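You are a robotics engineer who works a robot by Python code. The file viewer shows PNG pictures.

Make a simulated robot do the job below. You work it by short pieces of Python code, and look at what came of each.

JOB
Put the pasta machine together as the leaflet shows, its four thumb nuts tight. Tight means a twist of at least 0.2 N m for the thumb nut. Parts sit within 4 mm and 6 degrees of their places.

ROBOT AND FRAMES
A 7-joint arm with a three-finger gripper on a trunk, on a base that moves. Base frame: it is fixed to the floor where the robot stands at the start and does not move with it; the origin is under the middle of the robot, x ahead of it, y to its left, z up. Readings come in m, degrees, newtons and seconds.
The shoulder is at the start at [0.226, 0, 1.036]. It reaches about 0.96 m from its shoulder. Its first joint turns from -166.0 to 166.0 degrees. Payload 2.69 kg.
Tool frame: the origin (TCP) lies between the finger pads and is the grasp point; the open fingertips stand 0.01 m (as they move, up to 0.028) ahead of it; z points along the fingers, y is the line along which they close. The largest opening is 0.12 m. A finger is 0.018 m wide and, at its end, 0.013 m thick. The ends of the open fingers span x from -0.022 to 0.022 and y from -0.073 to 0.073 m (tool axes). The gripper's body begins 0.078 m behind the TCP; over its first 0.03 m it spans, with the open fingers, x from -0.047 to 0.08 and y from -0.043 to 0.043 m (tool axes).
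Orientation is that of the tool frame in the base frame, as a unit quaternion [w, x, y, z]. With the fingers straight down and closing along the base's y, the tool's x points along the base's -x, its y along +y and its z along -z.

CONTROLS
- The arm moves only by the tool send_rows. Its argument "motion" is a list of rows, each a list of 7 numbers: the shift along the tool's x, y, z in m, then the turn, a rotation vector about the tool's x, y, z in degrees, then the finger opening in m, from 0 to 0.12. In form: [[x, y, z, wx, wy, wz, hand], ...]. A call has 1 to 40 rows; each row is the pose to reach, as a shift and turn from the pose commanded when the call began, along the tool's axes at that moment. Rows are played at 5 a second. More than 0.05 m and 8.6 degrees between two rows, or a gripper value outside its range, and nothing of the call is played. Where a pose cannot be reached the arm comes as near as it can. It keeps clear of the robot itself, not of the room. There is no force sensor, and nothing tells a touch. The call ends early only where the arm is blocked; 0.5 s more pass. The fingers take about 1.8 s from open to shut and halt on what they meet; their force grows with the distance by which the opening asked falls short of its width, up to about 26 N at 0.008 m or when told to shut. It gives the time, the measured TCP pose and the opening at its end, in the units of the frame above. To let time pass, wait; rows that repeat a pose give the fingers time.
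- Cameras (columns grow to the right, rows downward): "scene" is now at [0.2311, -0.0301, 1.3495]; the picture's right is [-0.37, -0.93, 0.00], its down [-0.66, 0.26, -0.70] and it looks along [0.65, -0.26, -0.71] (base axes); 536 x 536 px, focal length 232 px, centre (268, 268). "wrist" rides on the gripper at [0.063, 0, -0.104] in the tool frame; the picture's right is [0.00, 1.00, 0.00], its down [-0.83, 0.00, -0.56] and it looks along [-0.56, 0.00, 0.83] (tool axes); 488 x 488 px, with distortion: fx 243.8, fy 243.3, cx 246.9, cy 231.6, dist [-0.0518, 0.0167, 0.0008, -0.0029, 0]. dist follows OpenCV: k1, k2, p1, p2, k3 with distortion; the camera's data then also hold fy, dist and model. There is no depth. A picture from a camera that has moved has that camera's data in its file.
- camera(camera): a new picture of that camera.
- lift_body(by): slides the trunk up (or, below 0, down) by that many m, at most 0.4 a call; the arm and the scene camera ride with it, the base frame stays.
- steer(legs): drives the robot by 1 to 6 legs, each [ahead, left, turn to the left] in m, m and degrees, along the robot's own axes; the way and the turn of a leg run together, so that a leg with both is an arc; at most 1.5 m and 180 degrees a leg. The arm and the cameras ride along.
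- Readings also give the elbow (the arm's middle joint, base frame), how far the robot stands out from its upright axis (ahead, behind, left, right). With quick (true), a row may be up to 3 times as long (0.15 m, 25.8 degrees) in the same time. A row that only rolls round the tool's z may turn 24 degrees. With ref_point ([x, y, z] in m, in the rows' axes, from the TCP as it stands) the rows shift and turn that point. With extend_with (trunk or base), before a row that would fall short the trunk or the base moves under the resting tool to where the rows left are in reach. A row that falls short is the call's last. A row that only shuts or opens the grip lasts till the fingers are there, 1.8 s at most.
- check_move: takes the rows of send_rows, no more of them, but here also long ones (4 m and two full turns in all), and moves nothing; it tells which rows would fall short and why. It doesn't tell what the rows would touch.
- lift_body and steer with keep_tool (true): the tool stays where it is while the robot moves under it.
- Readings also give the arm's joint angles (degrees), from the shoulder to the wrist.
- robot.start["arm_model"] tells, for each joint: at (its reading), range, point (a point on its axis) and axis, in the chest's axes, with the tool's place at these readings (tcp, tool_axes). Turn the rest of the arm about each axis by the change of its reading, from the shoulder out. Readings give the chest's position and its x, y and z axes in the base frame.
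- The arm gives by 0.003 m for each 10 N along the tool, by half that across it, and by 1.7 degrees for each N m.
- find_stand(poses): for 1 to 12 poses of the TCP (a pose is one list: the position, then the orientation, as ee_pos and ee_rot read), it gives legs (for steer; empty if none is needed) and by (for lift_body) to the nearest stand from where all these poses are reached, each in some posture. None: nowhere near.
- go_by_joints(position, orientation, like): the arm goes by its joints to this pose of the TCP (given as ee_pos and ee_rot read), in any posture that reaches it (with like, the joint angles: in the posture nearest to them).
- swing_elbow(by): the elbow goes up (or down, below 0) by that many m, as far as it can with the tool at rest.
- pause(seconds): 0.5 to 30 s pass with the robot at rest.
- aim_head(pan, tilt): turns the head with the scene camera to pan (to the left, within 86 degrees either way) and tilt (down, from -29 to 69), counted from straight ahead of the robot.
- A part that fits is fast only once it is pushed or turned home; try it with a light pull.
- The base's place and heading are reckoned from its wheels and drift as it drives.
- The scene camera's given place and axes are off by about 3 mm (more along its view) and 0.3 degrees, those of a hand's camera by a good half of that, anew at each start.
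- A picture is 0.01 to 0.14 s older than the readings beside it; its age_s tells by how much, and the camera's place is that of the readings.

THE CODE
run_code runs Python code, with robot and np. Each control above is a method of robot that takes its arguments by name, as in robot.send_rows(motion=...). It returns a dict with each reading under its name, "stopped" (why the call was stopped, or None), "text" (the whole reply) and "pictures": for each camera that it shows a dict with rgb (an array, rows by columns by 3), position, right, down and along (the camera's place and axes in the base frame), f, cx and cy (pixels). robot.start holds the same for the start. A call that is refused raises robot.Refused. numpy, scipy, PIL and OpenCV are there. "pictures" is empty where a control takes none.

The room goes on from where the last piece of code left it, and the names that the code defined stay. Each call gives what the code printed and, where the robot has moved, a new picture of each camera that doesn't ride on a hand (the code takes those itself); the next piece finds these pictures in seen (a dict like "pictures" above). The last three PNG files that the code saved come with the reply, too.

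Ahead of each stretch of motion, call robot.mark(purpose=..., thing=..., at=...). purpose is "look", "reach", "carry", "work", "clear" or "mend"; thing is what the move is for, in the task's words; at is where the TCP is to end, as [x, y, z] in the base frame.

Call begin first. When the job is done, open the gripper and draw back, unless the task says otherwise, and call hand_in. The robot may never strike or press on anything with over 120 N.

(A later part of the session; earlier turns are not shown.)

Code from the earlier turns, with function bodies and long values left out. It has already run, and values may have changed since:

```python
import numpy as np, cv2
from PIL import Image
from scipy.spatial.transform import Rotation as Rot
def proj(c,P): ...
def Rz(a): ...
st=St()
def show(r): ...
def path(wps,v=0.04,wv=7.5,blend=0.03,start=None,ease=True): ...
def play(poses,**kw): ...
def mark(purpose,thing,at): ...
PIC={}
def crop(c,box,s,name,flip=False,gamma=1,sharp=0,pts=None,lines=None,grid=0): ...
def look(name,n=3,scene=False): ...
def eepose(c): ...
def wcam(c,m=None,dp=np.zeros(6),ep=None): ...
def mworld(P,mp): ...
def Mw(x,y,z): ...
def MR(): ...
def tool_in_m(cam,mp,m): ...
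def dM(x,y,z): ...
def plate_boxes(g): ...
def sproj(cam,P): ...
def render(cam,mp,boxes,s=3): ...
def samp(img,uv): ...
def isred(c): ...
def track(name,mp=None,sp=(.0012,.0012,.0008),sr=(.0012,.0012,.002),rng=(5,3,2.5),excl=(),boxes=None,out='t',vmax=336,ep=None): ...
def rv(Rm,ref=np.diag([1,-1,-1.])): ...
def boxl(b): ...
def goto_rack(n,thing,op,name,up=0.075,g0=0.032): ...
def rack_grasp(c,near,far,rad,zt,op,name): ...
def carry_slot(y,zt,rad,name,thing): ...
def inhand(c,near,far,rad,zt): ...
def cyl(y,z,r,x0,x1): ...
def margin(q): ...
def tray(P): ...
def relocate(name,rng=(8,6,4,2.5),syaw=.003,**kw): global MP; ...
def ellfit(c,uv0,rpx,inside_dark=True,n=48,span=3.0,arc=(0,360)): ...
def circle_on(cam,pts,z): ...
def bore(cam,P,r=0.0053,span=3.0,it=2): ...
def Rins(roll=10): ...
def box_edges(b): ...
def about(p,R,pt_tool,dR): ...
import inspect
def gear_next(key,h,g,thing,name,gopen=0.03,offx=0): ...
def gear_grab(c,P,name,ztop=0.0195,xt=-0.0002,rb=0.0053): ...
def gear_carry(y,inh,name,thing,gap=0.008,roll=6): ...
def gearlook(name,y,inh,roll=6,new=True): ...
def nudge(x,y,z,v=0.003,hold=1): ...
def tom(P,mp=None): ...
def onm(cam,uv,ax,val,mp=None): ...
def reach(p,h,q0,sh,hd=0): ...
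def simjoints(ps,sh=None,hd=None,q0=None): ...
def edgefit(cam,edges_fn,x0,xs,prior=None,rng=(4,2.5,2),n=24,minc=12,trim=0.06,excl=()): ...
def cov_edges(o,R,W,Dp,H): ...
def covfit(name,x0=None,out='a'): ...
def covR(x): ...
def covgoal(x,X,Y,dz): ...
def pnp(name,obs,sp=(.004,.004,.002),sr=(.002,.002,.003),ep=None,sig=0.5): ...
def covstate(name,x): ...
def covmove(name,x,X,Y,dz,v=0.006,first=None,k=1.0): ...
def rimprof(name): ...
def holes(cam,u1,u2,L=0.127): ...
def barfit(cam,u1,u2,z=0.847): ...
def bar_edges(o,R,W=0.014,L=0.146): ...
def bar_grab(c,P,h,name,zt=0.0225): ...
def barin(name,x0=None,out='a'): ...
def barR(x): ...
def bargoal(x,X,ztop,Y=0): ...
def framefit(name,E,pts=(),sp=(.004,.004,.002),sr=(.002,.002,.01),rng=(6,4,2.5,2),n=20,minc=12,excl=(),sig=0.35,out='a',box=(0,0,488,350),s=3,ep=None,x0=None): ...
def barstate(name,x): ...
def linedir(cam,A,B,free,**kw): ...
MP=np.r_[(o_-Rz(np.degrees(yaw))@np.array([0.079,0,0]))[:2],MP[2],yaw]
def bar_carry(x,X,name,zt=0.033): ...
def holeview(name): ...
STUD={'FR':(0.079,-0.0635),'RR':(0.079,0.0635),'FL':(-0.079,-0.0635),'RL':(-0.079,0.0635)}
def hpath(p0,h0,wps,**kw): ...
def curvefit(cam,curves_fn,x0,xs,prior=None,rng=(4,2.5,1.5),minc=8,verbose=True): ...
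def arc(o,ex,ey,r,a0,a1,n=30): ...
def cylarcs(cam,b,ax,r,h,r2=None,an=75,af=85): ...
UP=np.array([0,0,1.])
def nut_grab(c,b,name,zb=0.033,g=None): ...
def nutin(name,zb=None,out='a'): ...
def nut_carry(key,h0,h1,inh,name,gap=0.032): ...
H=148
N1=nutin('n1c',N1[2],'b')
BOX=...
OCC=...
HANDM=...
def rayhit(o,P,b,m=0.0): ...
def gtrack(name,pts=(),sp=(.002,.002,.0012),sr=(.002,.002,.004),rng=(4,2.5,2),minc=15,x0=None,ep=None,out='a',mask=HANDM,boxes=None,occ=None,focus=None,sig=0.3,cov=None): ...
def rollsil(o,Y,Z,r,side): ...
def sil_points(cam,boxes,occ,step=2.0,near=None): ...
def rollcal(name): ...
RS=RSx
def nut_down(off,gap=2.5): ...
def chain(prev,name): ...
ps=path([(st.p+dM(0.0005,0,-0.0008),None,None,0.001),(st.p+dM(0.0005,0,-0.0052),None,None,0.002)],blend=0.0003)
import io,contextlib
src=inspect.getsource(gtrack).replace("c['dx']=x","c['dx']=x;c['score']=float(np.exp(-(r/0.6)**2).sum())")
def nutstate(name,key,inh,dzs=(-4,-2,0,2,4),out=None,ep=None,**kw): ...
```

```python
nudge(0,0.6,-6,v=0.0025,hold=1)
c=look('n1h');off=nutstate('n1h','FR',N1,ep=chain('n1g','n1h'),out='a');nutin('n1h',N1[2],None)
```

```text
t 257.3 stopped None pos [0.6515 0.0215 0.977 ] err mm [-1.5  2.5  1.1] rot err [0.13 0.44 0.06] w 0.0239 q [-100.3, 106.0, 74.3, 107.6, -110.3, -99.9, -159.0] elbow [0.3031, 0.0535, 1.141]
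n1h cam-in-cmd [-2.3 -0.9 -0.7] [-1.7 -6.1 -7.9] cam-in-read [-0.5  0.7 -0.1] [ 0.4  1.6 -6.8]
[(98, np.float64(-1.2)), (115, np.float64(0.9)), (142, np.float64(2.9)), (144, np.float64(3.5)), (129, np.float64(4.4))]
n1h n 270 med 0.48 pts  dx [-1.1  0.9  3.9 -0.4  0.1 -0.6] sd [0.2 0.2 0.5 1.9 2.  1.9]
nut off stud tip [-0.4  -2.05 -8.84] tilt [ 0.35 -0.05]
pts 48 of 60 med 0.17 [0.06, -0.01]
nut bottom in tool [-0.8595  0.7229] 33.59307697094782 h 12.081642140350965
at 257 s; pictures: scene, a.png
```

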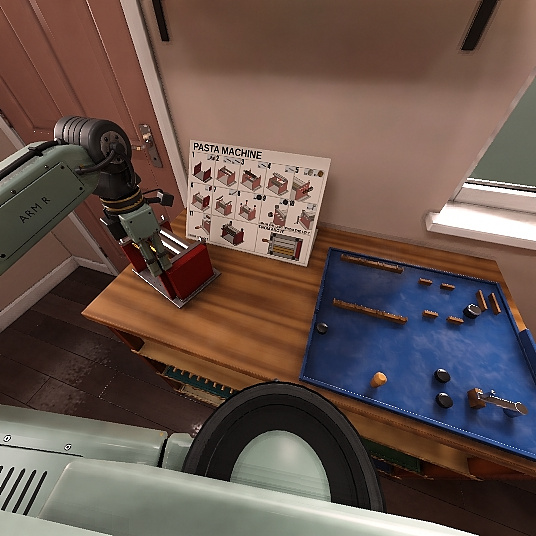

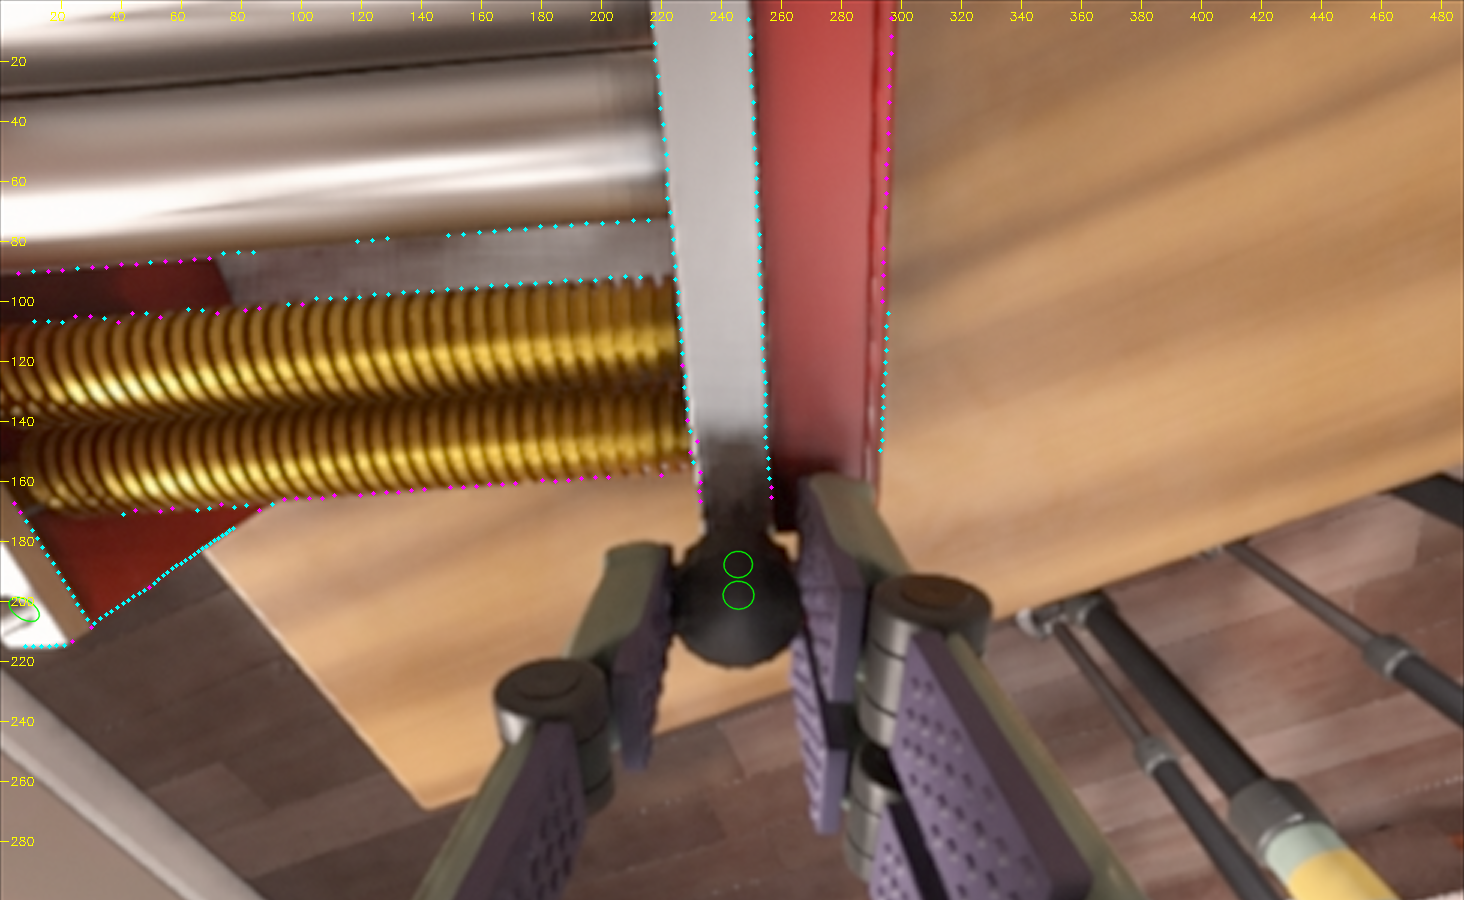

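```python
N1=np.array([0.0009,0.00075,0.0336]);YB=0.0004
def rollrows(shift,deg,inh,g,step=23.5,pre=(),post=()):
    "roll about the nut's axis; shift (world) is made first"
    ref=np.array([inh[0],inh[1]-YB,0.0]);s=st.R.T@np.array(shift,float);n=int(np.ceil(abs(deg)/step+0.5));
    a=np.r_[0.5,np.ones(n-1)].cumsum();a=a/a[-1]*deg
    rows=[[*s,0,0,0,gg] for gg in pre]+[[*s,0,0,float(x),g] for x in a]+[[*s,0,0,float(deg),gg] for gg in post]
    return rows,ref
def roll(shift,deg,inh,g,**kw):
    global H
    rows,ref=rollrows(shift,deg,inh,g,**kw)
    r=robot.send_rows(motion=[[float(v) for v in w] for w in rows],ref_point=[float(v) for v in ref])
    P=st.p+st.R@ref+np.array(shift);st.R=st.R@Rz(deg);st.p=P-st.R@ref;st.g=rows[-1][-1];H-=deg;show(r)
    if r['stopped']: print(r['text'])
    return r
mark('work','thumb nut',st.p)
r=roll(dM(-0.0003,-0.0016,0),322,N1,0.0,pre=(0.0,))
c=look('n1i');off=nutstate('n1i','FR',N1,out='a');nutin('n1i',N1[2],'b')
```

```text
t 260.9 stopped None pos [0.6505 0.0213 0.9767] err mm [-0.9  1.8  0.8] rot err [ 0.35 -0.1   0.54] w 0.0239 q [-99.3, 101.7, 71.3, 108.1, -107.1, -103.6, 161.1] elbow [0.3056, 0.065, 1.1171]
n1i cam-in-cmd [ 0.  -1.9 -0.1] [  5.5   3.9 -13.6] cam-in-read [ 1.  -0.   0.8] [-0.4  1.6 -4.2]
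[(91, np.float64(-1.9)), (95, np.float64(0.5)), (99, np.float64(2.0)), (114, np.float64(3.7)), (91, np.float64(1.9))]
n1i n 187 med 0.24 pts  dx [ 1.7  2.4  5.3 -0.5 -0.4 -1.2] sd [0.3 0.2 0.7 2.  2.  2.2]
nut off stud tip [-2.53  2.98 -4.66] tilt [-0.35 -0.02]
pts 49 of 60 med 0.18 [-0.06, -0.01]
nut bottom in tool [-0.8555  0.8518] 33.6 h 12.173005027945294
at 261 s; pictures: scene, a.png, b.png
```

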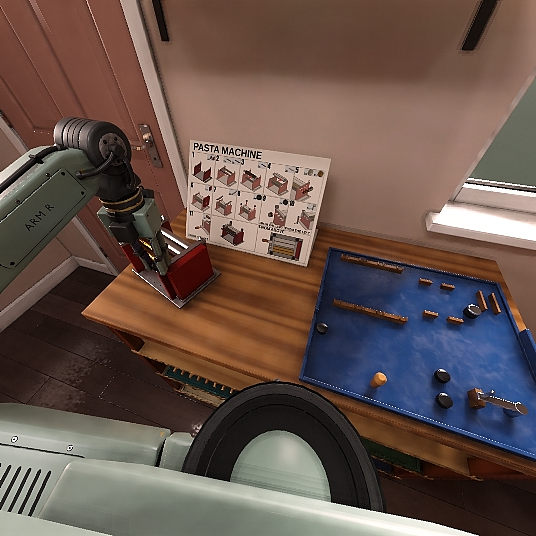

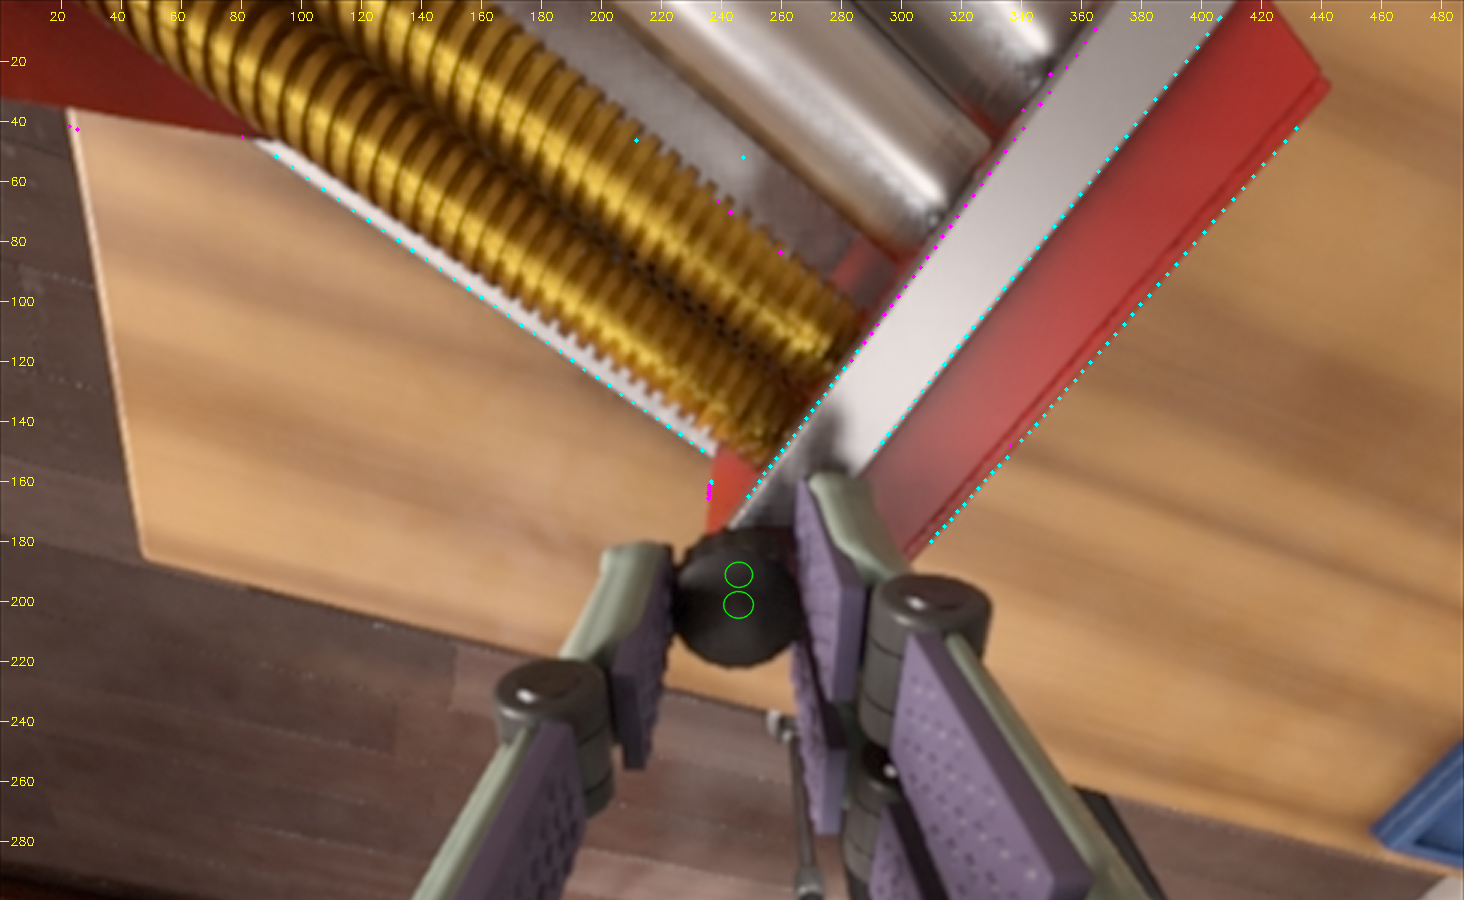

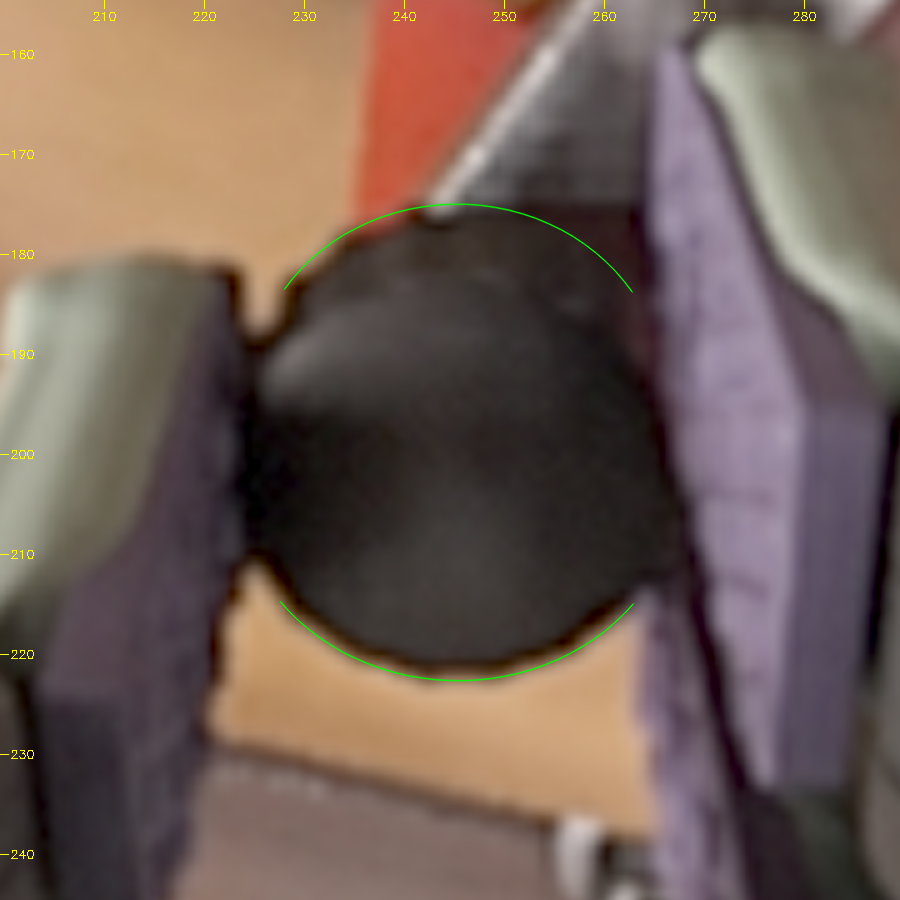

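```python
r=roll([0,0,0.002],-322,N1,0.031,pre=(0.031,))
c=look('n1j');off=nutstate('n1j','FR',N1,ep=chain('n1h','n1j'),out='a',dzs=(-6,-4,-2,0,2))
def nutz(name,key,out='b',x0=0.012):
    "height of the nut on its stud, from its outline"
    cam=PIC[name]['cam'];X,Y=STUD[key]
    fn=lambda x:cylarcs(cam,Mw(X+x[1],Y+x[2],x[0]+0.004),UP,0.0124,0.0117,an=50,af=60)
    x,L=curvefit(cam,fn,[x0,0,0],[.001]*3,prior=[.01,.0002,.0002],rng=(5,3,2));print('nut foot z',x*1000)
    if out: crop(cam,(200,155,290,245),10,out,grid=10,gamma=0.6,sharp=0.5,lines=L)
    return x
nutz('n1j','FR')
for k in('n1f','n1g','n1h'): print(k);nutz(k,'FR',None,x0=0.0207+ {'n1f':-0.002,'n1g':-0.007,'n1h':-0.009}[k])
```

```text
t 264.6 stopped None pos [0.6518 0.0201 0.9756] err mm [ 0.   0.1 -2.3] rot err [ 0.06  0.22 -0.05] w 0.0312 q [-101.8, 111.4, 78.0, 107.7, -114.1, -94.4, -156.8] elbow [0.2965, 0.0424, 1.1715]
n1j cam-in-cmd [ 1.8 -0.8  2.9] [-0.9 -3.  -5.2] cam-in-read [ 1.4 -0.7  0.4] [ 0.2  0.9 -6. ]
[(113, np.float64(-4.5)), (107, np.float64(-4.1)), (95, np.float64(-3.0)), (86, np.float64(-1.4)), (82, np.float64(0.2))]
n1j n 199 med 0.34 pts  dx [ 1.6 -1.2 -4.2 -0.5 -0.  -2.5] sd [0.2 0.2 0.4 1.9 2.  2.3]
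nut off stud tip [ -0.34   0.12 -11.05] tilt [ 0.37 -0.04]
pts 52 of 60 med 0.31 [0.32, -0.01]
nut foot z [12.3576 -0.227  -0.0131]
n1f
pts 58 of 60 med 0.29 [-0.36, 0.21]
nut foot z [16.2803  0.0705  0.523 ]
n1g
pts 51 of 60 med 0.23 [-0.19, 0.05]
nut foot z [12.7754 -0.0974  0.0607]
n1h
pts 48 of 60 med 0.16 [0.19, -0.02]
nut foot z [11.8108 -0.2694 -0.1186]
at 265 s; pictures: scene, a.png, b.png
```

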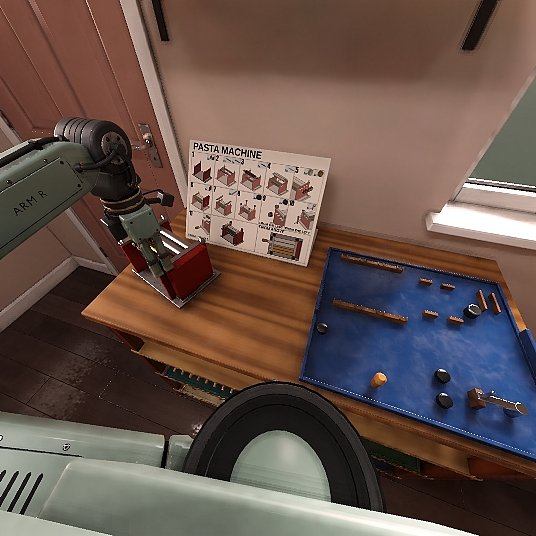

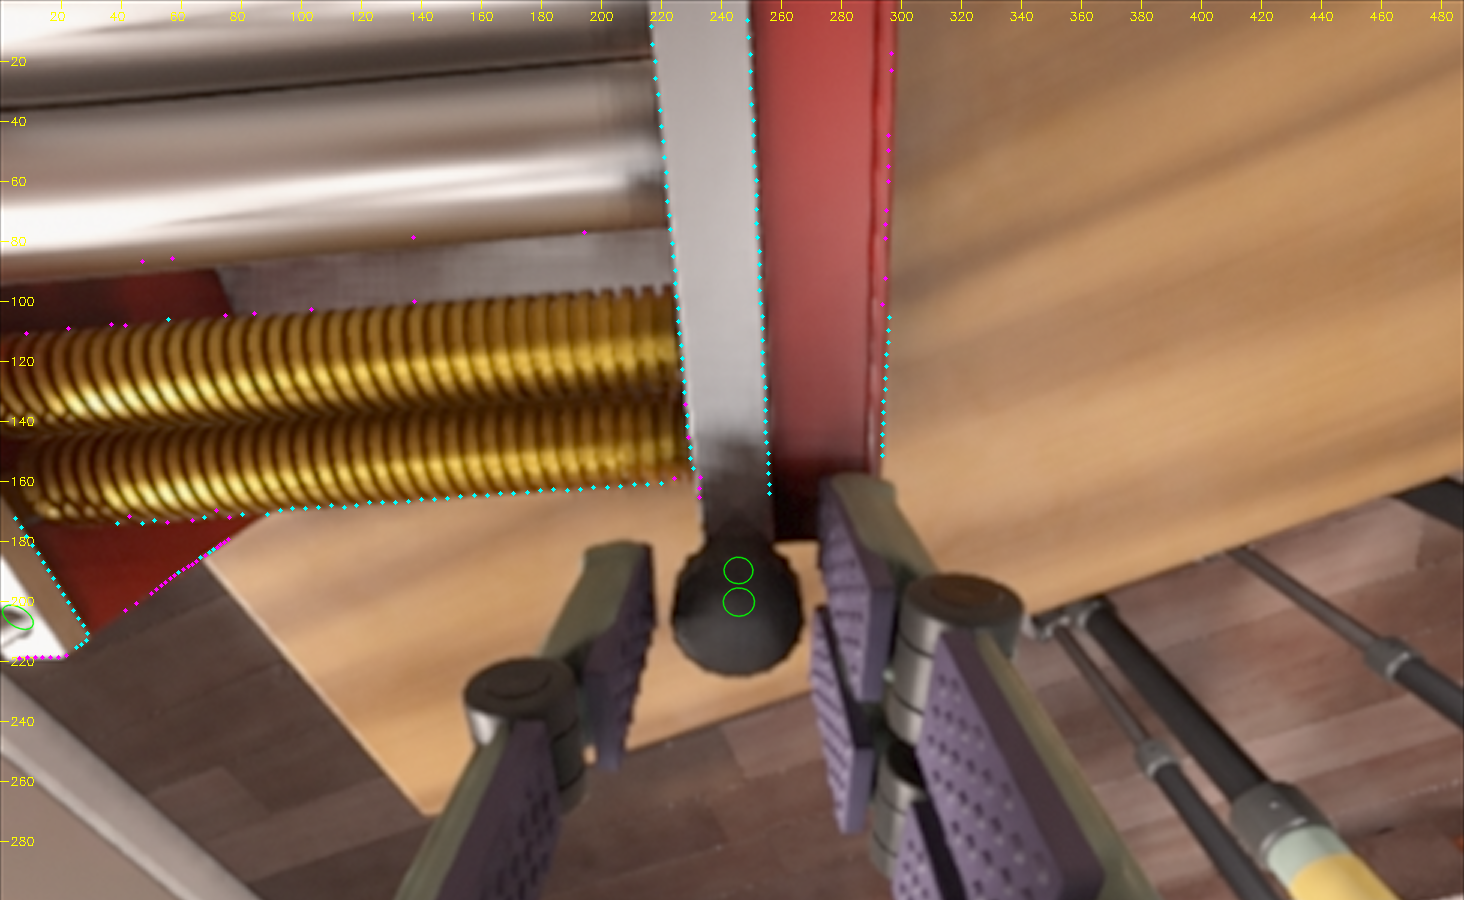

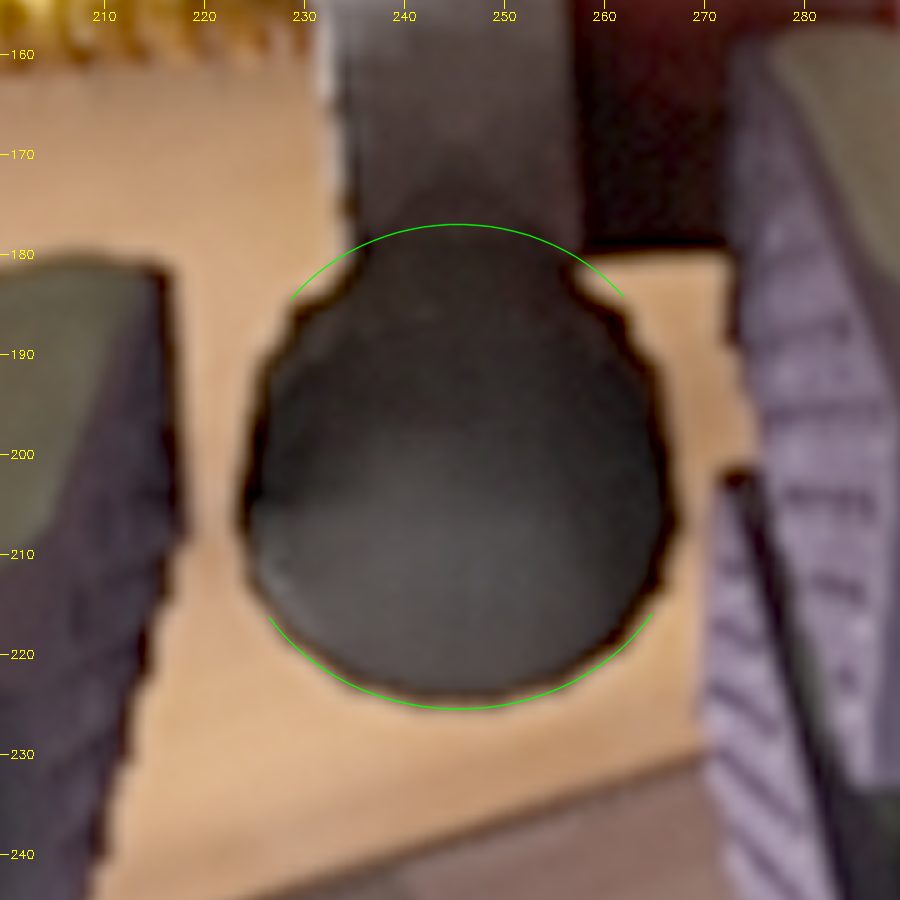

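```python
def coarse(name,ep,mask=HANDM,boxes=None,occ=None,span=0.005,yaws=(-0.012,-0.006,0,0.006,0.012),focus=None):
    c=PIC[name];img=c['f32'];cam=wcam(c,None,np.zeros(6),ep);Pm,Tm,N=sil_points(cam,boxes or BOX,OCC if occ is None else occ);P=mworld(Pm*.001,MP);T=Tm@MR().T
    uv,ok=sproj(cam,P);ok&=(uv>5).all(1)&(uv[:,0]<482)&(uv[:,1]<334);ok&=np.array([cv2.pointPolygonTest(mask,(float(u[0]),float(u[1])),True)<-4 for u in uv]);P,T,uv=P[ok],T[ok],uv[ok]
    tg=proj(cam,P+T*1e-4)-uv;sc=np.linalg.norm(tg,axis=1)*10;tg/=np.linalg.norm(tg,axis=1)[:,None];nn=np.c_[-tg[:,1],tg[:,0]]
    J=np.array([((proj(wcam(c,None,np.eye(6)[k]*1e-3,ep),P)-uv)*nn).sum(1)*1e3 for k in(0,1,2,5)])
    ts=np.arange(-21,21.01,0.25);pr=np.mean([samp(img,uv[:,None]+tg[:,None]*k+nn[:,None]*ts[None,:,None]) for k in(-1,0,1)],0)
    G=np.linalg.norm(pr[:,8:]-pr[:,:-8],axis=2);G=np.tanh(G/50)*np.minimum(sc,1)[:,None];t0=ts[4]
    g=np.arange(-span,span+1e-9,0.0005);X=np.array(np.meshgrid(g,g,g,yaws,indexing='ij')).reshape(4,-1).T
    idx=np.clip(np.round((X@J-t0)/0.25).astype(np.int32),0,G.shape[1]-1);S=G[np.arange(len(P))[None],idx].sum(1)-1.0*((X[:,:3]/0.003)**2).sum(1)
    x=X[S.argmax()];return np.array([x[0],x[1],x[2],0,0,x[3]])
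def nutstate(name,key,inh,out=None,ep=None,**kw):
    X,Y=STUD[key];ep=ep or eepose(PIC[name]);x0=coarse(name,ep)
    pm,Rm=gtrack(name,focus=np.array([X,Y,0.01])*1000,ep=ep,x0=x0,out=out,rng=(2,1.5),**kw)
    off=(pm+Rm@inh-[X,Y,0.0207])*1000;print('  nut off stud tip',np.round(off,2),'tilt',np.round(np.degrees(Rm[:2,2]),2),'yaw err',round(np.degrees(Rot.from_matrix(MR()@Rm@PIC[name]['cmd_R'].T).as_rotvec()[2]),2),'score',round(PIC[name]['score']));return off
RS[('y4',-1)]=9.6
for k in('n1c','n1d','n1e','n1f','n1g','n1h','n1i','n1j'): nutstate(k,'FR',N1,out='a' if k=='n1i' else 'c' if k=='n1j' else None)
for k in('n1h','n1i','n1j'): nutz(k,'FR',None)
```

```text
n1c n 314 med 0.23 pts  dx [-1.   1.8 -1.2 -0.3  0.1  1.1] sd [0.2 0.2 0.4 1.9 1.9 1.9]
  nut off stud tip [-1.49  0.77 30.41] tilt [ 0.24 -0.04] yaw err 0.02 score 217
n1d n 270 med 0.35 pts  dx [-1.7  2.5 -0.8 -0.3  0.2 -2. ] sd [0.2 0.2 0.4 1.9 2.  1.9]
  nut off stud tip [0.19 0.35 1.11] tilt [ 0.2  -0.06] yaw err -0.15 score 169
n1e n 268 med 0.29 pts  dx [-1.6  2.  -1.6 -0.3  0.1  0.4] sd [0.2 0.2 0.4 1.9 2.  1.9]
  nut off stud tip [-0.66  1.87  1.58] tilt [ 0.27 -0.08] yaw err -0.05 score 175
n1f n 269 med 0.36 pts  dx [-1.   1.7 -1.1 -0.5  0.3 -0.2] sd [0.2 0.2 0.5 1.9 2.  1.8]
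  nut off stud tip [ 0.19  1.49 -2.32] tilt [ 0.21 -0.14] yaw err -0.07 score 163
n1g n 246 med 0.4 pts  dx [-1.2  2.   0.5  0.2 -0.1 -3.9] sd [0.2 0.2 0.6 2.  2.  1.9]
  nut off stud tip [-0.24  0.55 -5.52] tilt [ 0.17 -0.4 ] yaw err -0.21 score 142
n1h n 248 med 0.4 pts  dx [-0.8  2.7  1.2  0.2 -0.  -4.7] sd [0.2 0.2 0.6 2.  2.  1.9]
  nut off stud tip [-0.43 -0.21 -7.94] tilt [ 0.07 -0.42] yaw err -0.19 score 146
n1i n 223 med 0.34 pts  dx [-1.6  2.8  2.4 -0.8  0.2  0.2] sd [0.2 0.3 0.6 2.  2.  2. ]
  nut off stud tip [-1.33 -0.14 -7.52] tilt [-0.32 -0.04] yaw err 0.5 score 127
n1j n 237 med 0.41 pts  dx [-1.   3.1  0.6  0.3  0.  -2. ] sd [0.2 0.2 0.6 2.  2.  1.9]
  nut off stud tip [ -0.29   1.37 -10.24] tilt [ 0.03 -0.22] yaw err -0.16 score 144
pts 48 of 60 med 0.22 [0.19, 0.02]
nut foot z [12.6066 -0.3438 -0.0812]
pts 50 of 60 med 0.3 [-0.28, 0.07]
nut foot z [12.1704 -0.744  -0.2569]
pts 46 of 60 med 0.26 [0.18, -0.04]
nut foot z [11.1967 -0.2302 -0.0199]
at 265 s; pictures: a.png, c.png
```

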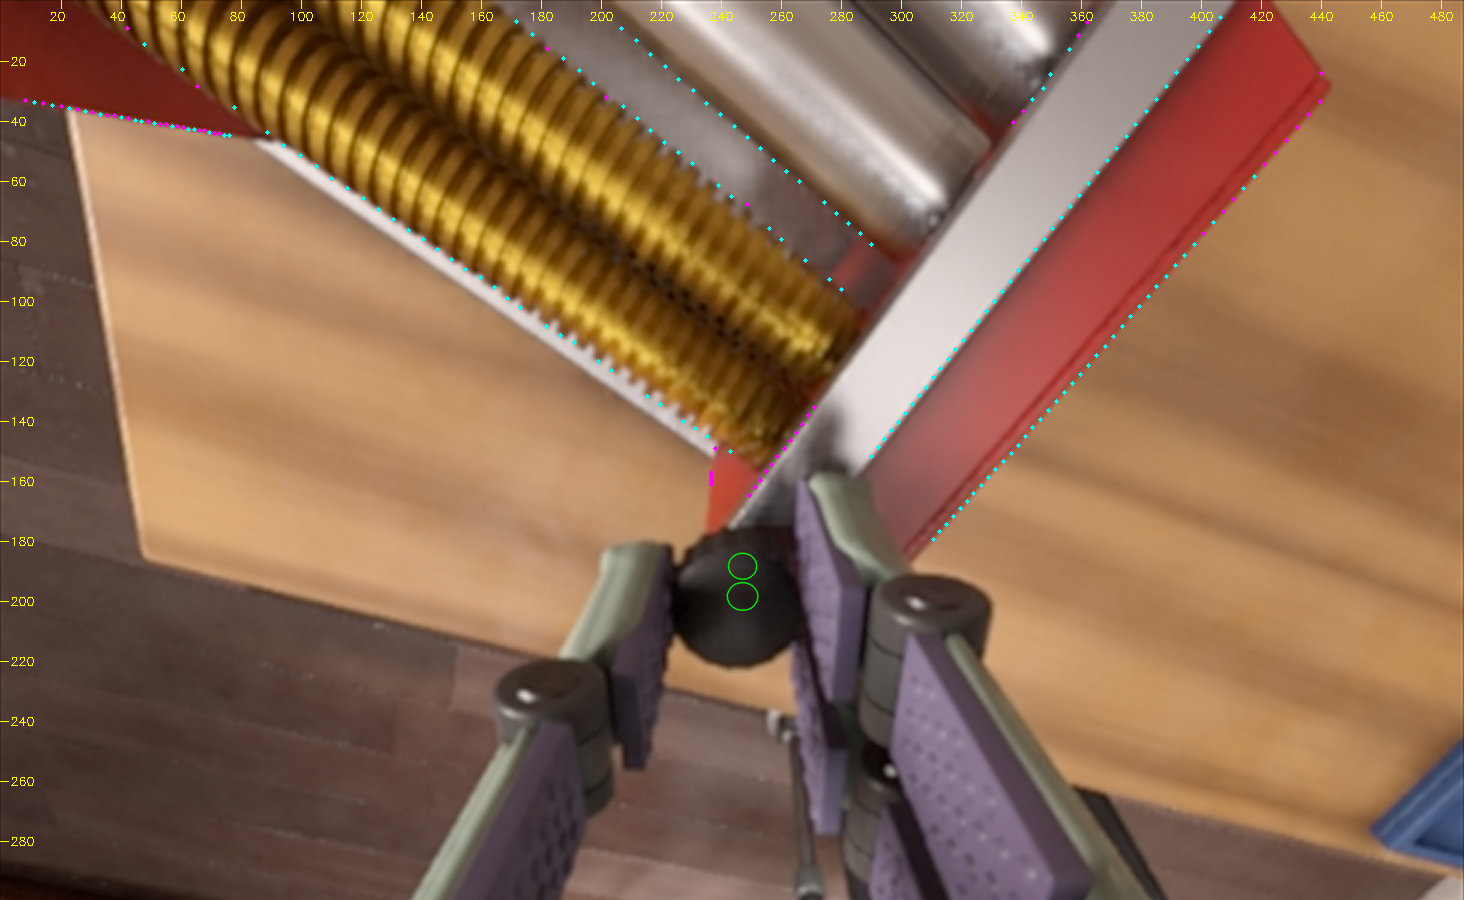

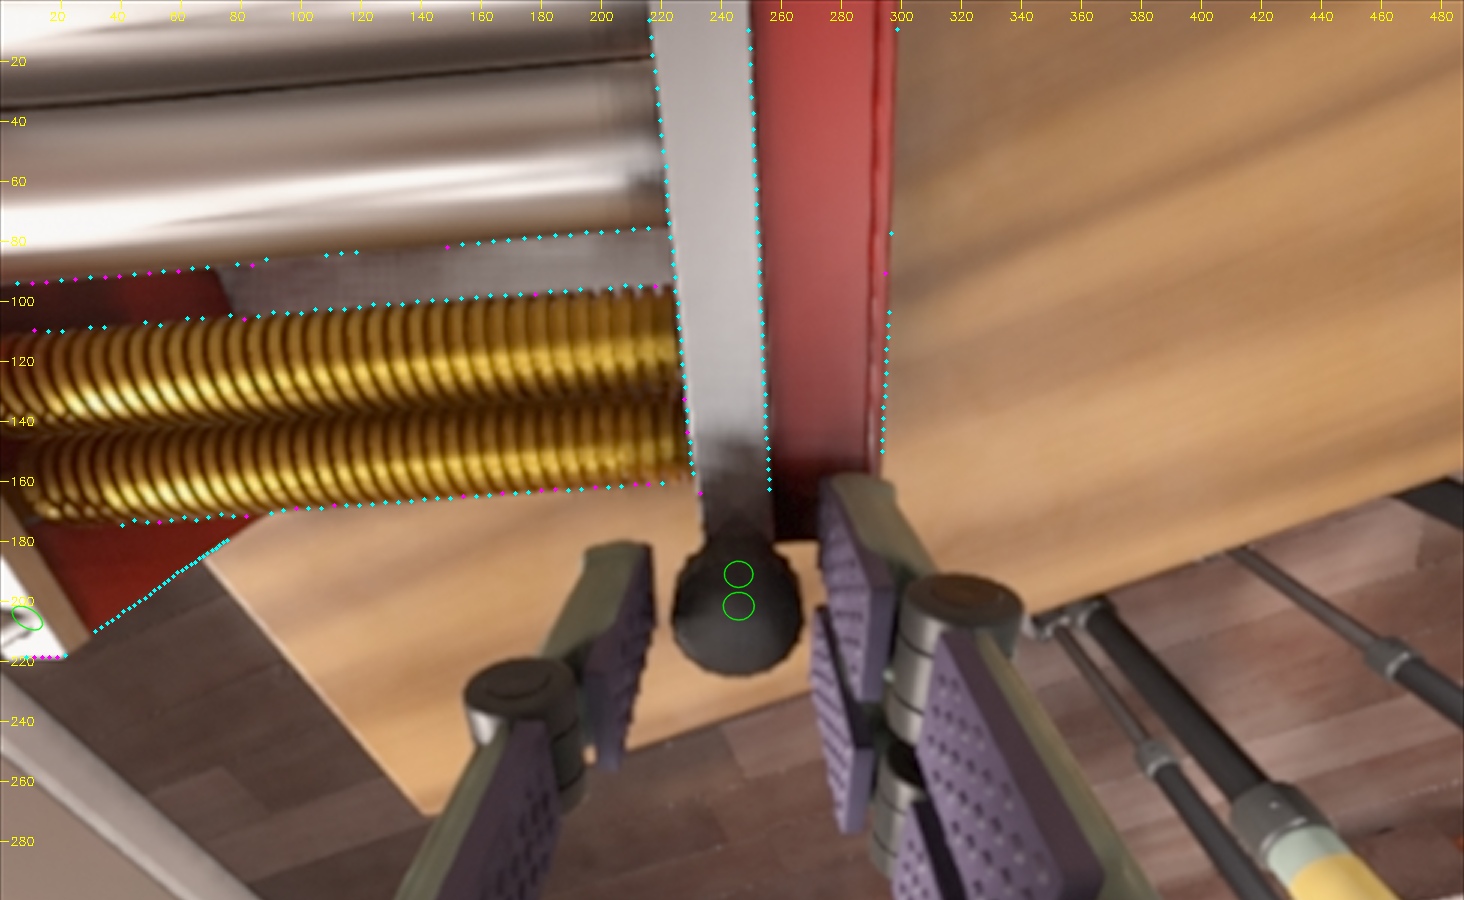

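```python
def edge_v(img,u0,u1,v0,ch=1,h=4):
    pr=img[v0-h:v0+h+1,u0:u1,ch].mean(1);g=np.abs(pr[2:]-pr[:-2]);j=int(np.clip(g.argmax(),1,len(g)-2));return v0-h+1+j+0.5*(g[j-1]-g[j+1])/(g[j-1]-2*g[j]+g[j+1])
def nutdv(name):
    img=PIC[name]['f32'];a=edge_v(img,242,249,224,h=6);b=edge_v(img,260,265,179,h=6);print(name,'nut far',round(a,2),'cover',round(b,2),'diff',round(a-b,2))
nutdv('n1h');nutdv('n1j')
def stroke(shift,inh,name,deg=322,dz=-0.001):
    r=robot.send_rows(motion=[[*map(float,st.R.T@np.array(shift,float)),0,0,0,0.031],[*map(float,st.R.T@np.array(shift,float)),0,0,0,0.0]]) if False else None
    rows,ref=rollrows(np.array(shift)+[0,0,dz],deg,inh,0.0)
    s0=st.R.T@np.array(shift,float);rows=[[*s0,0,0,0,0.0],rows[0][:3]+[0,0,0,0.0]]+rows
    global H
    r=robot.send_rows(motion=[[float(v) for v in w] for w in rows],ref_point=[float(v) for v in ref])
    P=st.p+st.R@ref+np.array(shift)+[0,0,dz];st.R=st.R@Rz(deg);st.p=P-st.R@ref;st.g=0;H-=deg;show(r)
    if r['stopped']: print(r['text'])
    return look(name)
c=stroke(dM(0.0003,-0.0009,0),N1,'n1k');nutstate('n1k','FR',N1)
a=crop(c,(200,155,290,245),8,None,grid=10,gamma=0.5,sharp=0.5)
r=roll([0,0,0],-322,N1,0.031,pre=(0.031,));c=look('n1l');nutstate('n1l','FR',N1);nutz('n1l','FR',None);nutdv('n1l')
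Image.fromarray(np.hstack([a,crop(c,(200,155,290,245),8,None,grid=10,gamma=0.5,sharp=0.5)])).save('a.png')
```

```text
n1h nut far 222.39 cover 177.53 diff 44.86
n1j nut far 225.3 cover 180.83 diff 44.47
t 268.9 stopped None pos [0.6521 0.021  0.9749] err mm [ 1.6  1.3 -2. ] rot err [ 0.02 -0.34 -0.04] w 0.0243 q [-100.0, 103.0, 72.4, 108.1, -108.1, -101.8, 162.2] elbow [0.3048, 0.0596, 1.1282]
n1k cam-in-cmd [ 1.4 -0.3  2.1] [-1.6  4.8 -3.2] cam-in-read [0.3 0.8 0.5] [-1.2 -1.2 -3.9]
n1k n 213 med 0.31 pts  dx [-1.2  4.2  3.3 -0.8  0.2 -0.1] sd [0.2 0.3 0.6 2.  2.  2.1]
  nut off stud tip [-2.4   1.16 -8.24] tilt [-0.08  0.28] yaw err -0.1 score 129
t 272.8 stopped None pos [0.6517 0.0217 0.9768] err mm [ 0.9  1.5 -0.1] rot err [ 0.    0.   -0.16] w 0.0309 q [-102.1, 111.3, 78.0, 108.0, -114.0, -94.2, -156.5] elbow [0.2916, 0.0441, 1.1708]
n1l cam-in-cmd [-0.7 -1.5  2.1] [-0.3  0.2 -1.1] cam-in-read [-0.6  0.   2. ] [-0.3  0.2 -3.8]
n1l n 242 med 0.3 pts  dx [-1.3  1.9 -1.2 -0.4  0.1  0.4] sd [0.2 0.2 0.4 1.9 2.  1.9]
  nut off stud tip [ -0.15  -0.05 -11.64] tilt [ 0.02 -0.01] yaw err -0.2 score 157
pts 46 of 60 med 0.16 [-0.08, -0.0]
nut foot z [ 9.2659 -0.1419  0.0329]
n1l nut far 222.75 cover 178.73 diff 44.01
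at 273 s; pictures: scene, a.png
```

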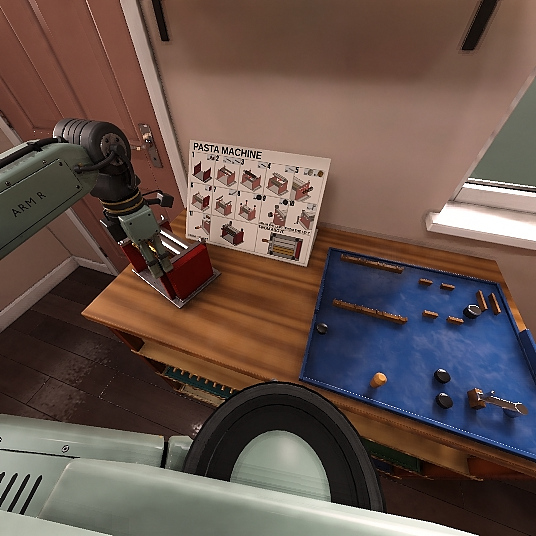

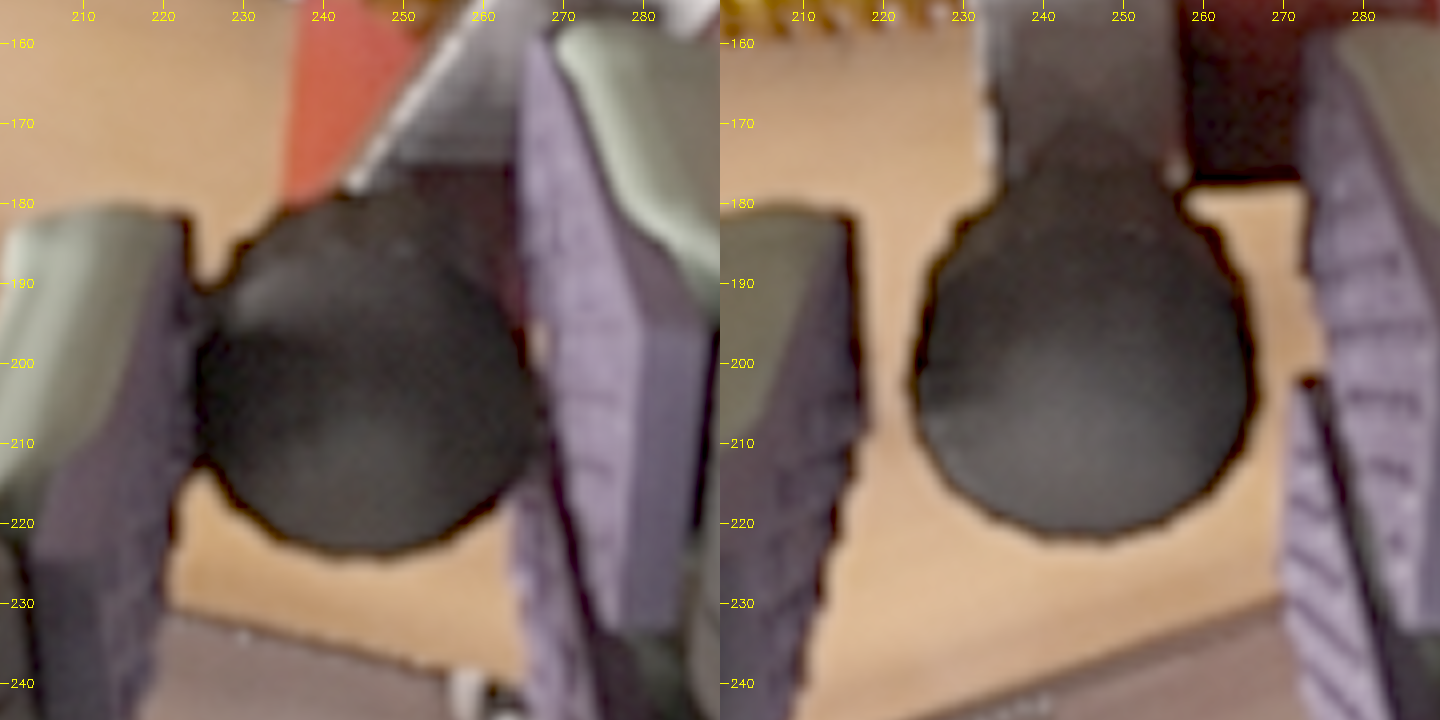

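```python
N0=np.array([0.0,0.00075,0.0336])
def cycle(key,shift,i,dz=-0.0011,back=True,deg=322,tag='n1'):
    c=stroke(shift,N0,f'{tag}s{i}',deg=deg,dz=dz);nutstate(f'{tag}s{i}',key,N0)
    a=crop(c,(200,155,290,245),6,None,grid=10,gamma=0.5,sharp=0.5)
    if not back: return a,None,None
    r=roll([0,0,0],-deg,N0,0.031,pre=(0.031,));c=look(f'{tag}b{i}');off=nutstate(f'{tag}b{i}',key,N0);z=nutz(f'{tag}b{i}',key,None)
    return np.vstack([a,crop(c,(200,155,290,245),6,None,grid=10,gamma=0.5,sharp=0.5)]),off,z
ims=[]
a,off,z=cycle('FR',dM(0.0001,0.0008,0.0003),3);nutdv('n1b3');ims.append(a)
if z[0]>0.0072:
    a,off,z=cycle('FR',-dM(off[0],off[1],0)*0.0005,4);nutdv('n1b4');ims.append(a)
Image.fromarray(np.hstack(ims)).save('a.png')
```

```text
t 277.1 stopped None pos [0.65   0.0211 0.9756] err mm [-1.3  1.3 -0.5] rot err [ 0.11  0.01 -0.16] w 0.0237 q [-99.9, 102.9, 72.7, 108.3, -108.1, -101.9, 162.3] elbow [0.3022, 0.06, 1.1237]
n1s3 cam-in-cmd [-0.  -0.8  1.7] [ 0.6 -1.8 -3. ] cam-in-read [1.1 0.2 1.2] [-1.4 -1.9 -5.7]
n1s3 n 199 med 0.37 pts  dx [-0.7  3.8  2.8 -0.8 -0.  -2.9] sd [0.2 0.3 0.6 2.  2.  2.2]
  nut off stud tip [-1.3  -0.9  -8.37] tilt [ 0.01 -0.08] yaw err -0.33 score 121
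t 281.3 stopped None pos [0.6507 0.0203 0.9742] err mm [-0.8  0.6 -1.9] rot err [-0.08  0.14 -0.16] w 0.031 q [-102.0, 111.3, 78.3, 108.1, -114.0, -94.0, -156.8] elbow [0.2932, 0.0439, 1.1698]
n1b3 cam-in-cmd [ 0.1 -0.7  3.3] [-2.8 -2.  -3.6] cam-in-read [ 0.9 -0.6  1.3] [-0.3 -0.6 -6.4]
n1b3 n 250 med 0.41 pts  dx [-0.7  2.5  1.   0.2 -0.1 -4.9] sd [0.2 0.2 0.5 2.  2.  1.8]
  nut off stud tip [  0.45  -0.16 -11.68] tilt [ 0.13 -0.12] yaw err -0.43 score 149
pts 48 of 60 med 0.21 [0.03, 0.02]
nut foot z [10.2286 -0.2771  0.0132]
n1b3 nut far 224.78 cover 181.11 diff 43.67
t 285.5 stopped None pos [0.6514 0.021  0.9746] err mm [-0.   1.  -0.4] rot err [ 0.12 -0.11  0.19] w 0.0241 q [-99.9, 103.3, 72.8, 108.2, -108.2, -101.6, 162.1] elbow [0.2989, 0.0605, 1.1241]
n1s4 cam-in-cmd [ 0.5 -1.7  2.5] [ 3.4  2.2 -6.8] cam-in-read [ 0.6 -0.7  2.2] [ 1.5  0.1 -3.5]
n1s4 n 205 med 0.4 pts  dx [-1.3  2.7  0.9 -0.7  0.3  0.5] sd [0.2 0.3 0.5 2.  1.9 1.8]
  nut off stud tip [ -1.05   0.01 -11.78] tilt [-0.15  0.01] yaw err 0.15 score 127
t 289.4 stopped None pos [0.6522 0.0214 0.9735] err mm [ 0.5  1.5 -1.5] rot err [-0.08  0.14  0.06] w 0.031 q [-101.9, 111.2, 78.2, 108.0, -114.0, -94.1, -157.0] elbow [0.295, 0.0419, 1.1716]
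n1b4 cam-in-cmd [1.2 0.6 1.1] [-1.5 -0.8 -7.5] cam-in-read [ 1.4  2.5 -0.5] [ 1.   0.6 -6.4]
n1b4 n 239 med 0.39 pts  dx [-0.7  2.7  0.2  0.2  0.  -3.1] sd [0.2 0.2 0.6 2.  2.  1.8]
  nut off stud tip [  0.05   0.72 -12.3 ] tilt [ 0.09 -0.09] yaw err -0.1 score 145
pts 43 of 60 med 0.23 [0.26, 0.03]
nut foot z [ 8.9002 -0.2715 -0.0622]
n1b4 nut far 225.41 cover 182.86 diff 42.55
at 289 s; pictures: scene, a.png
```

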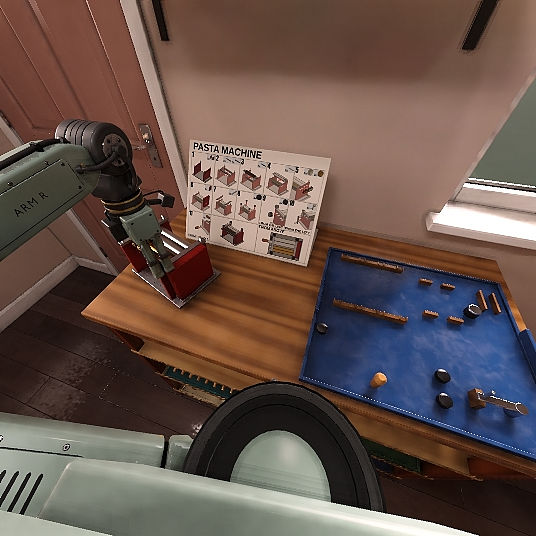

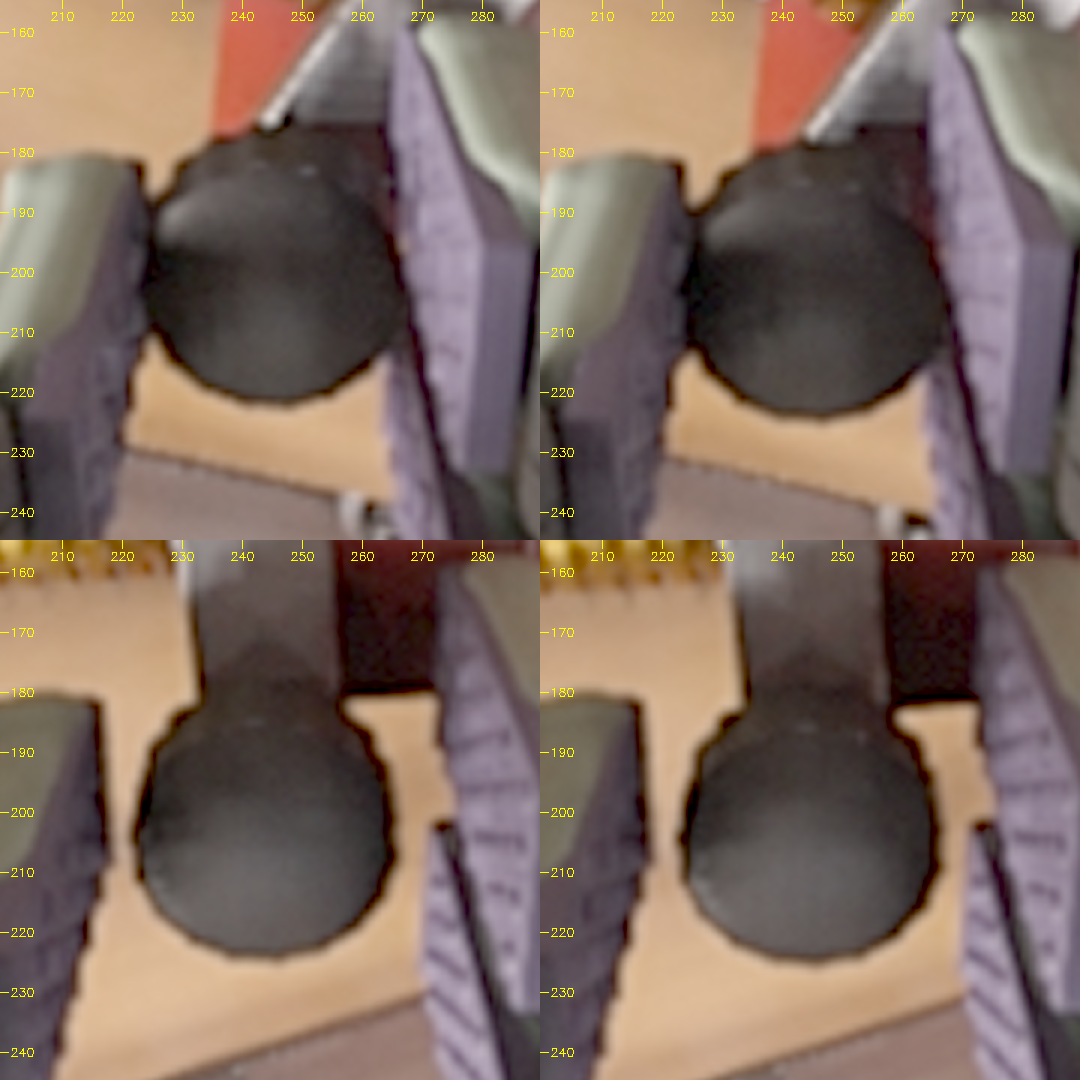

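```python
ims=[]
for i in(5,6):
    a,off,z=cycle('FR',-dM(off[0],off[1],0)*0.0005,i,dz=-0.0009);nutdv(f'n1b{i}');ims.append(a)
Image.fromarray(np.hstack(ims)).save('a.png')
```

```text
t 293.7 stopped None pos [0.6499 0.0214 0.9726] err mm [-1.2  1.2 -1.5] rot err [-0.23 -0.01  0.42] w 0.0239 q [-99.1, 100.4, 70.8, 108.2, -106.5, -104.4, 160.9] elbow [0.3049, 0.0631, 1.1093]
n1s5 cam-in-cmd [ 0.1 -1.8  2.2] [ -4.1   1.8 -12.8] cam-in-read [1.2 0.5 0.7] [-0.1  2.1 -5.4]
n1s5 n 203 med 0.37 pts  dx [-1.2  3.1  1.7 -0.7  0.3  2.2] sd [0.2 0.3 0.5 2.  2.  1.9]
  nut off stud tip [ -0.56  -0.85 -12.25] tilt [0.21 0.16] yaw err 0.53 score 122
t 297.6 stopped None pos [0.6504 0.0203 0.9727] err mm [-1.   0.2 -1.4] rot err [0.06 0.22 0.2 ] w 0.0309 q [-102.1, 111.6, 78.5, 108.2, -114.1, -93.7, -156.9] elbow [0.2929, 0.0448, 1.1713]
n1b5 cam-in-cmd [0.7 0.4 3.6] [-0.7 -3.  -8.4] cam-in-read [1.3 0.4 2. ] [ 0.4  0.8 -4.9]
n1b5 n 245 med 0.41 pts  dx [-0.3  3.6  2.2  0.1  0.1 -5.9] sd [0.2 0.2 0.5 2.  2.  1.8]
  nut off stud tip [ -0.14  -0.56 -12.33] tilt [ 0.03 -0.22] yaw err -0.17 score 142
pts 46 of 60 med 0.18 [-0.09, 0.02]
nut foot z [ 9.4008 -0.2559  0.0608]
n1b5 nut far 224.0 cover 181.16 diff 42.84
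t 302.2 stopped None pos [0.6514 0.0208 0.973 ] err mm [ 0.1  0.8 -0.2] rot err [0.11 0.01 0.07] w 0.0241 q [-99.2, 100.3, 71.4, 108.6, -106.0, -104.0, 161.2] elbow [0.3076, 0.067, 1.1092]
n1s6 cam-in-cmd [-0.2 -2.   1.5] [ 2.3  1.8 -5.9] cam-in-read [-0.3 -1.3  1.3] [ 0.3  1.7 -4.6]
n1s6 n 207 med 0.36 pts  dx [-1.2  3.1  1.9 -0.8  0.2  0.2] sd [0.2 0.3 0.5 2.  2.  2. ]
  nut off stud tip [ -1.24  -0.56 -11.95] tilt [-0.08 -0.03] yaw err 0.05 score 119
t 306.1 stopped None pos [0.6517 0.0214 0.971 ] err mm [ 0.1  1.5 -2.2] rot err [-0.08  0.14  0.2 ] w 0.031 q [-102.1, 111.7, 79.2, 108.3, -114.1, -93.0, -156.7] elbow [0.2976, 0.0432, 1.1737]
n1b6 cam-in-cmd [ 0.8 -1.5  2.9] [-3.5 -0.4 -8.3] cam-in-read [1.3 0.3 0.6] [-1.   1.  -4.7]
n1b6 n 234 med 0.41 pts  dx [-1.   2.4  0.6  0.3 -0.  -3.2] sd [0.2 0.2 0.6 2.  2.  1.9]
  nut off stud tip [ -0.29   0.22 -14.88] tilt [ 0.15 -0.08] yaw err -0.01 score 139
pts 39 of 60 med 0.2 [0.2, -0.03]
nut foot z [ 8.0672 -0.2632 -0.0224]
n1b6 nut far 226.26 cover 183.28 diff 42.97
at 306 s; pictures: scene, a.png
```

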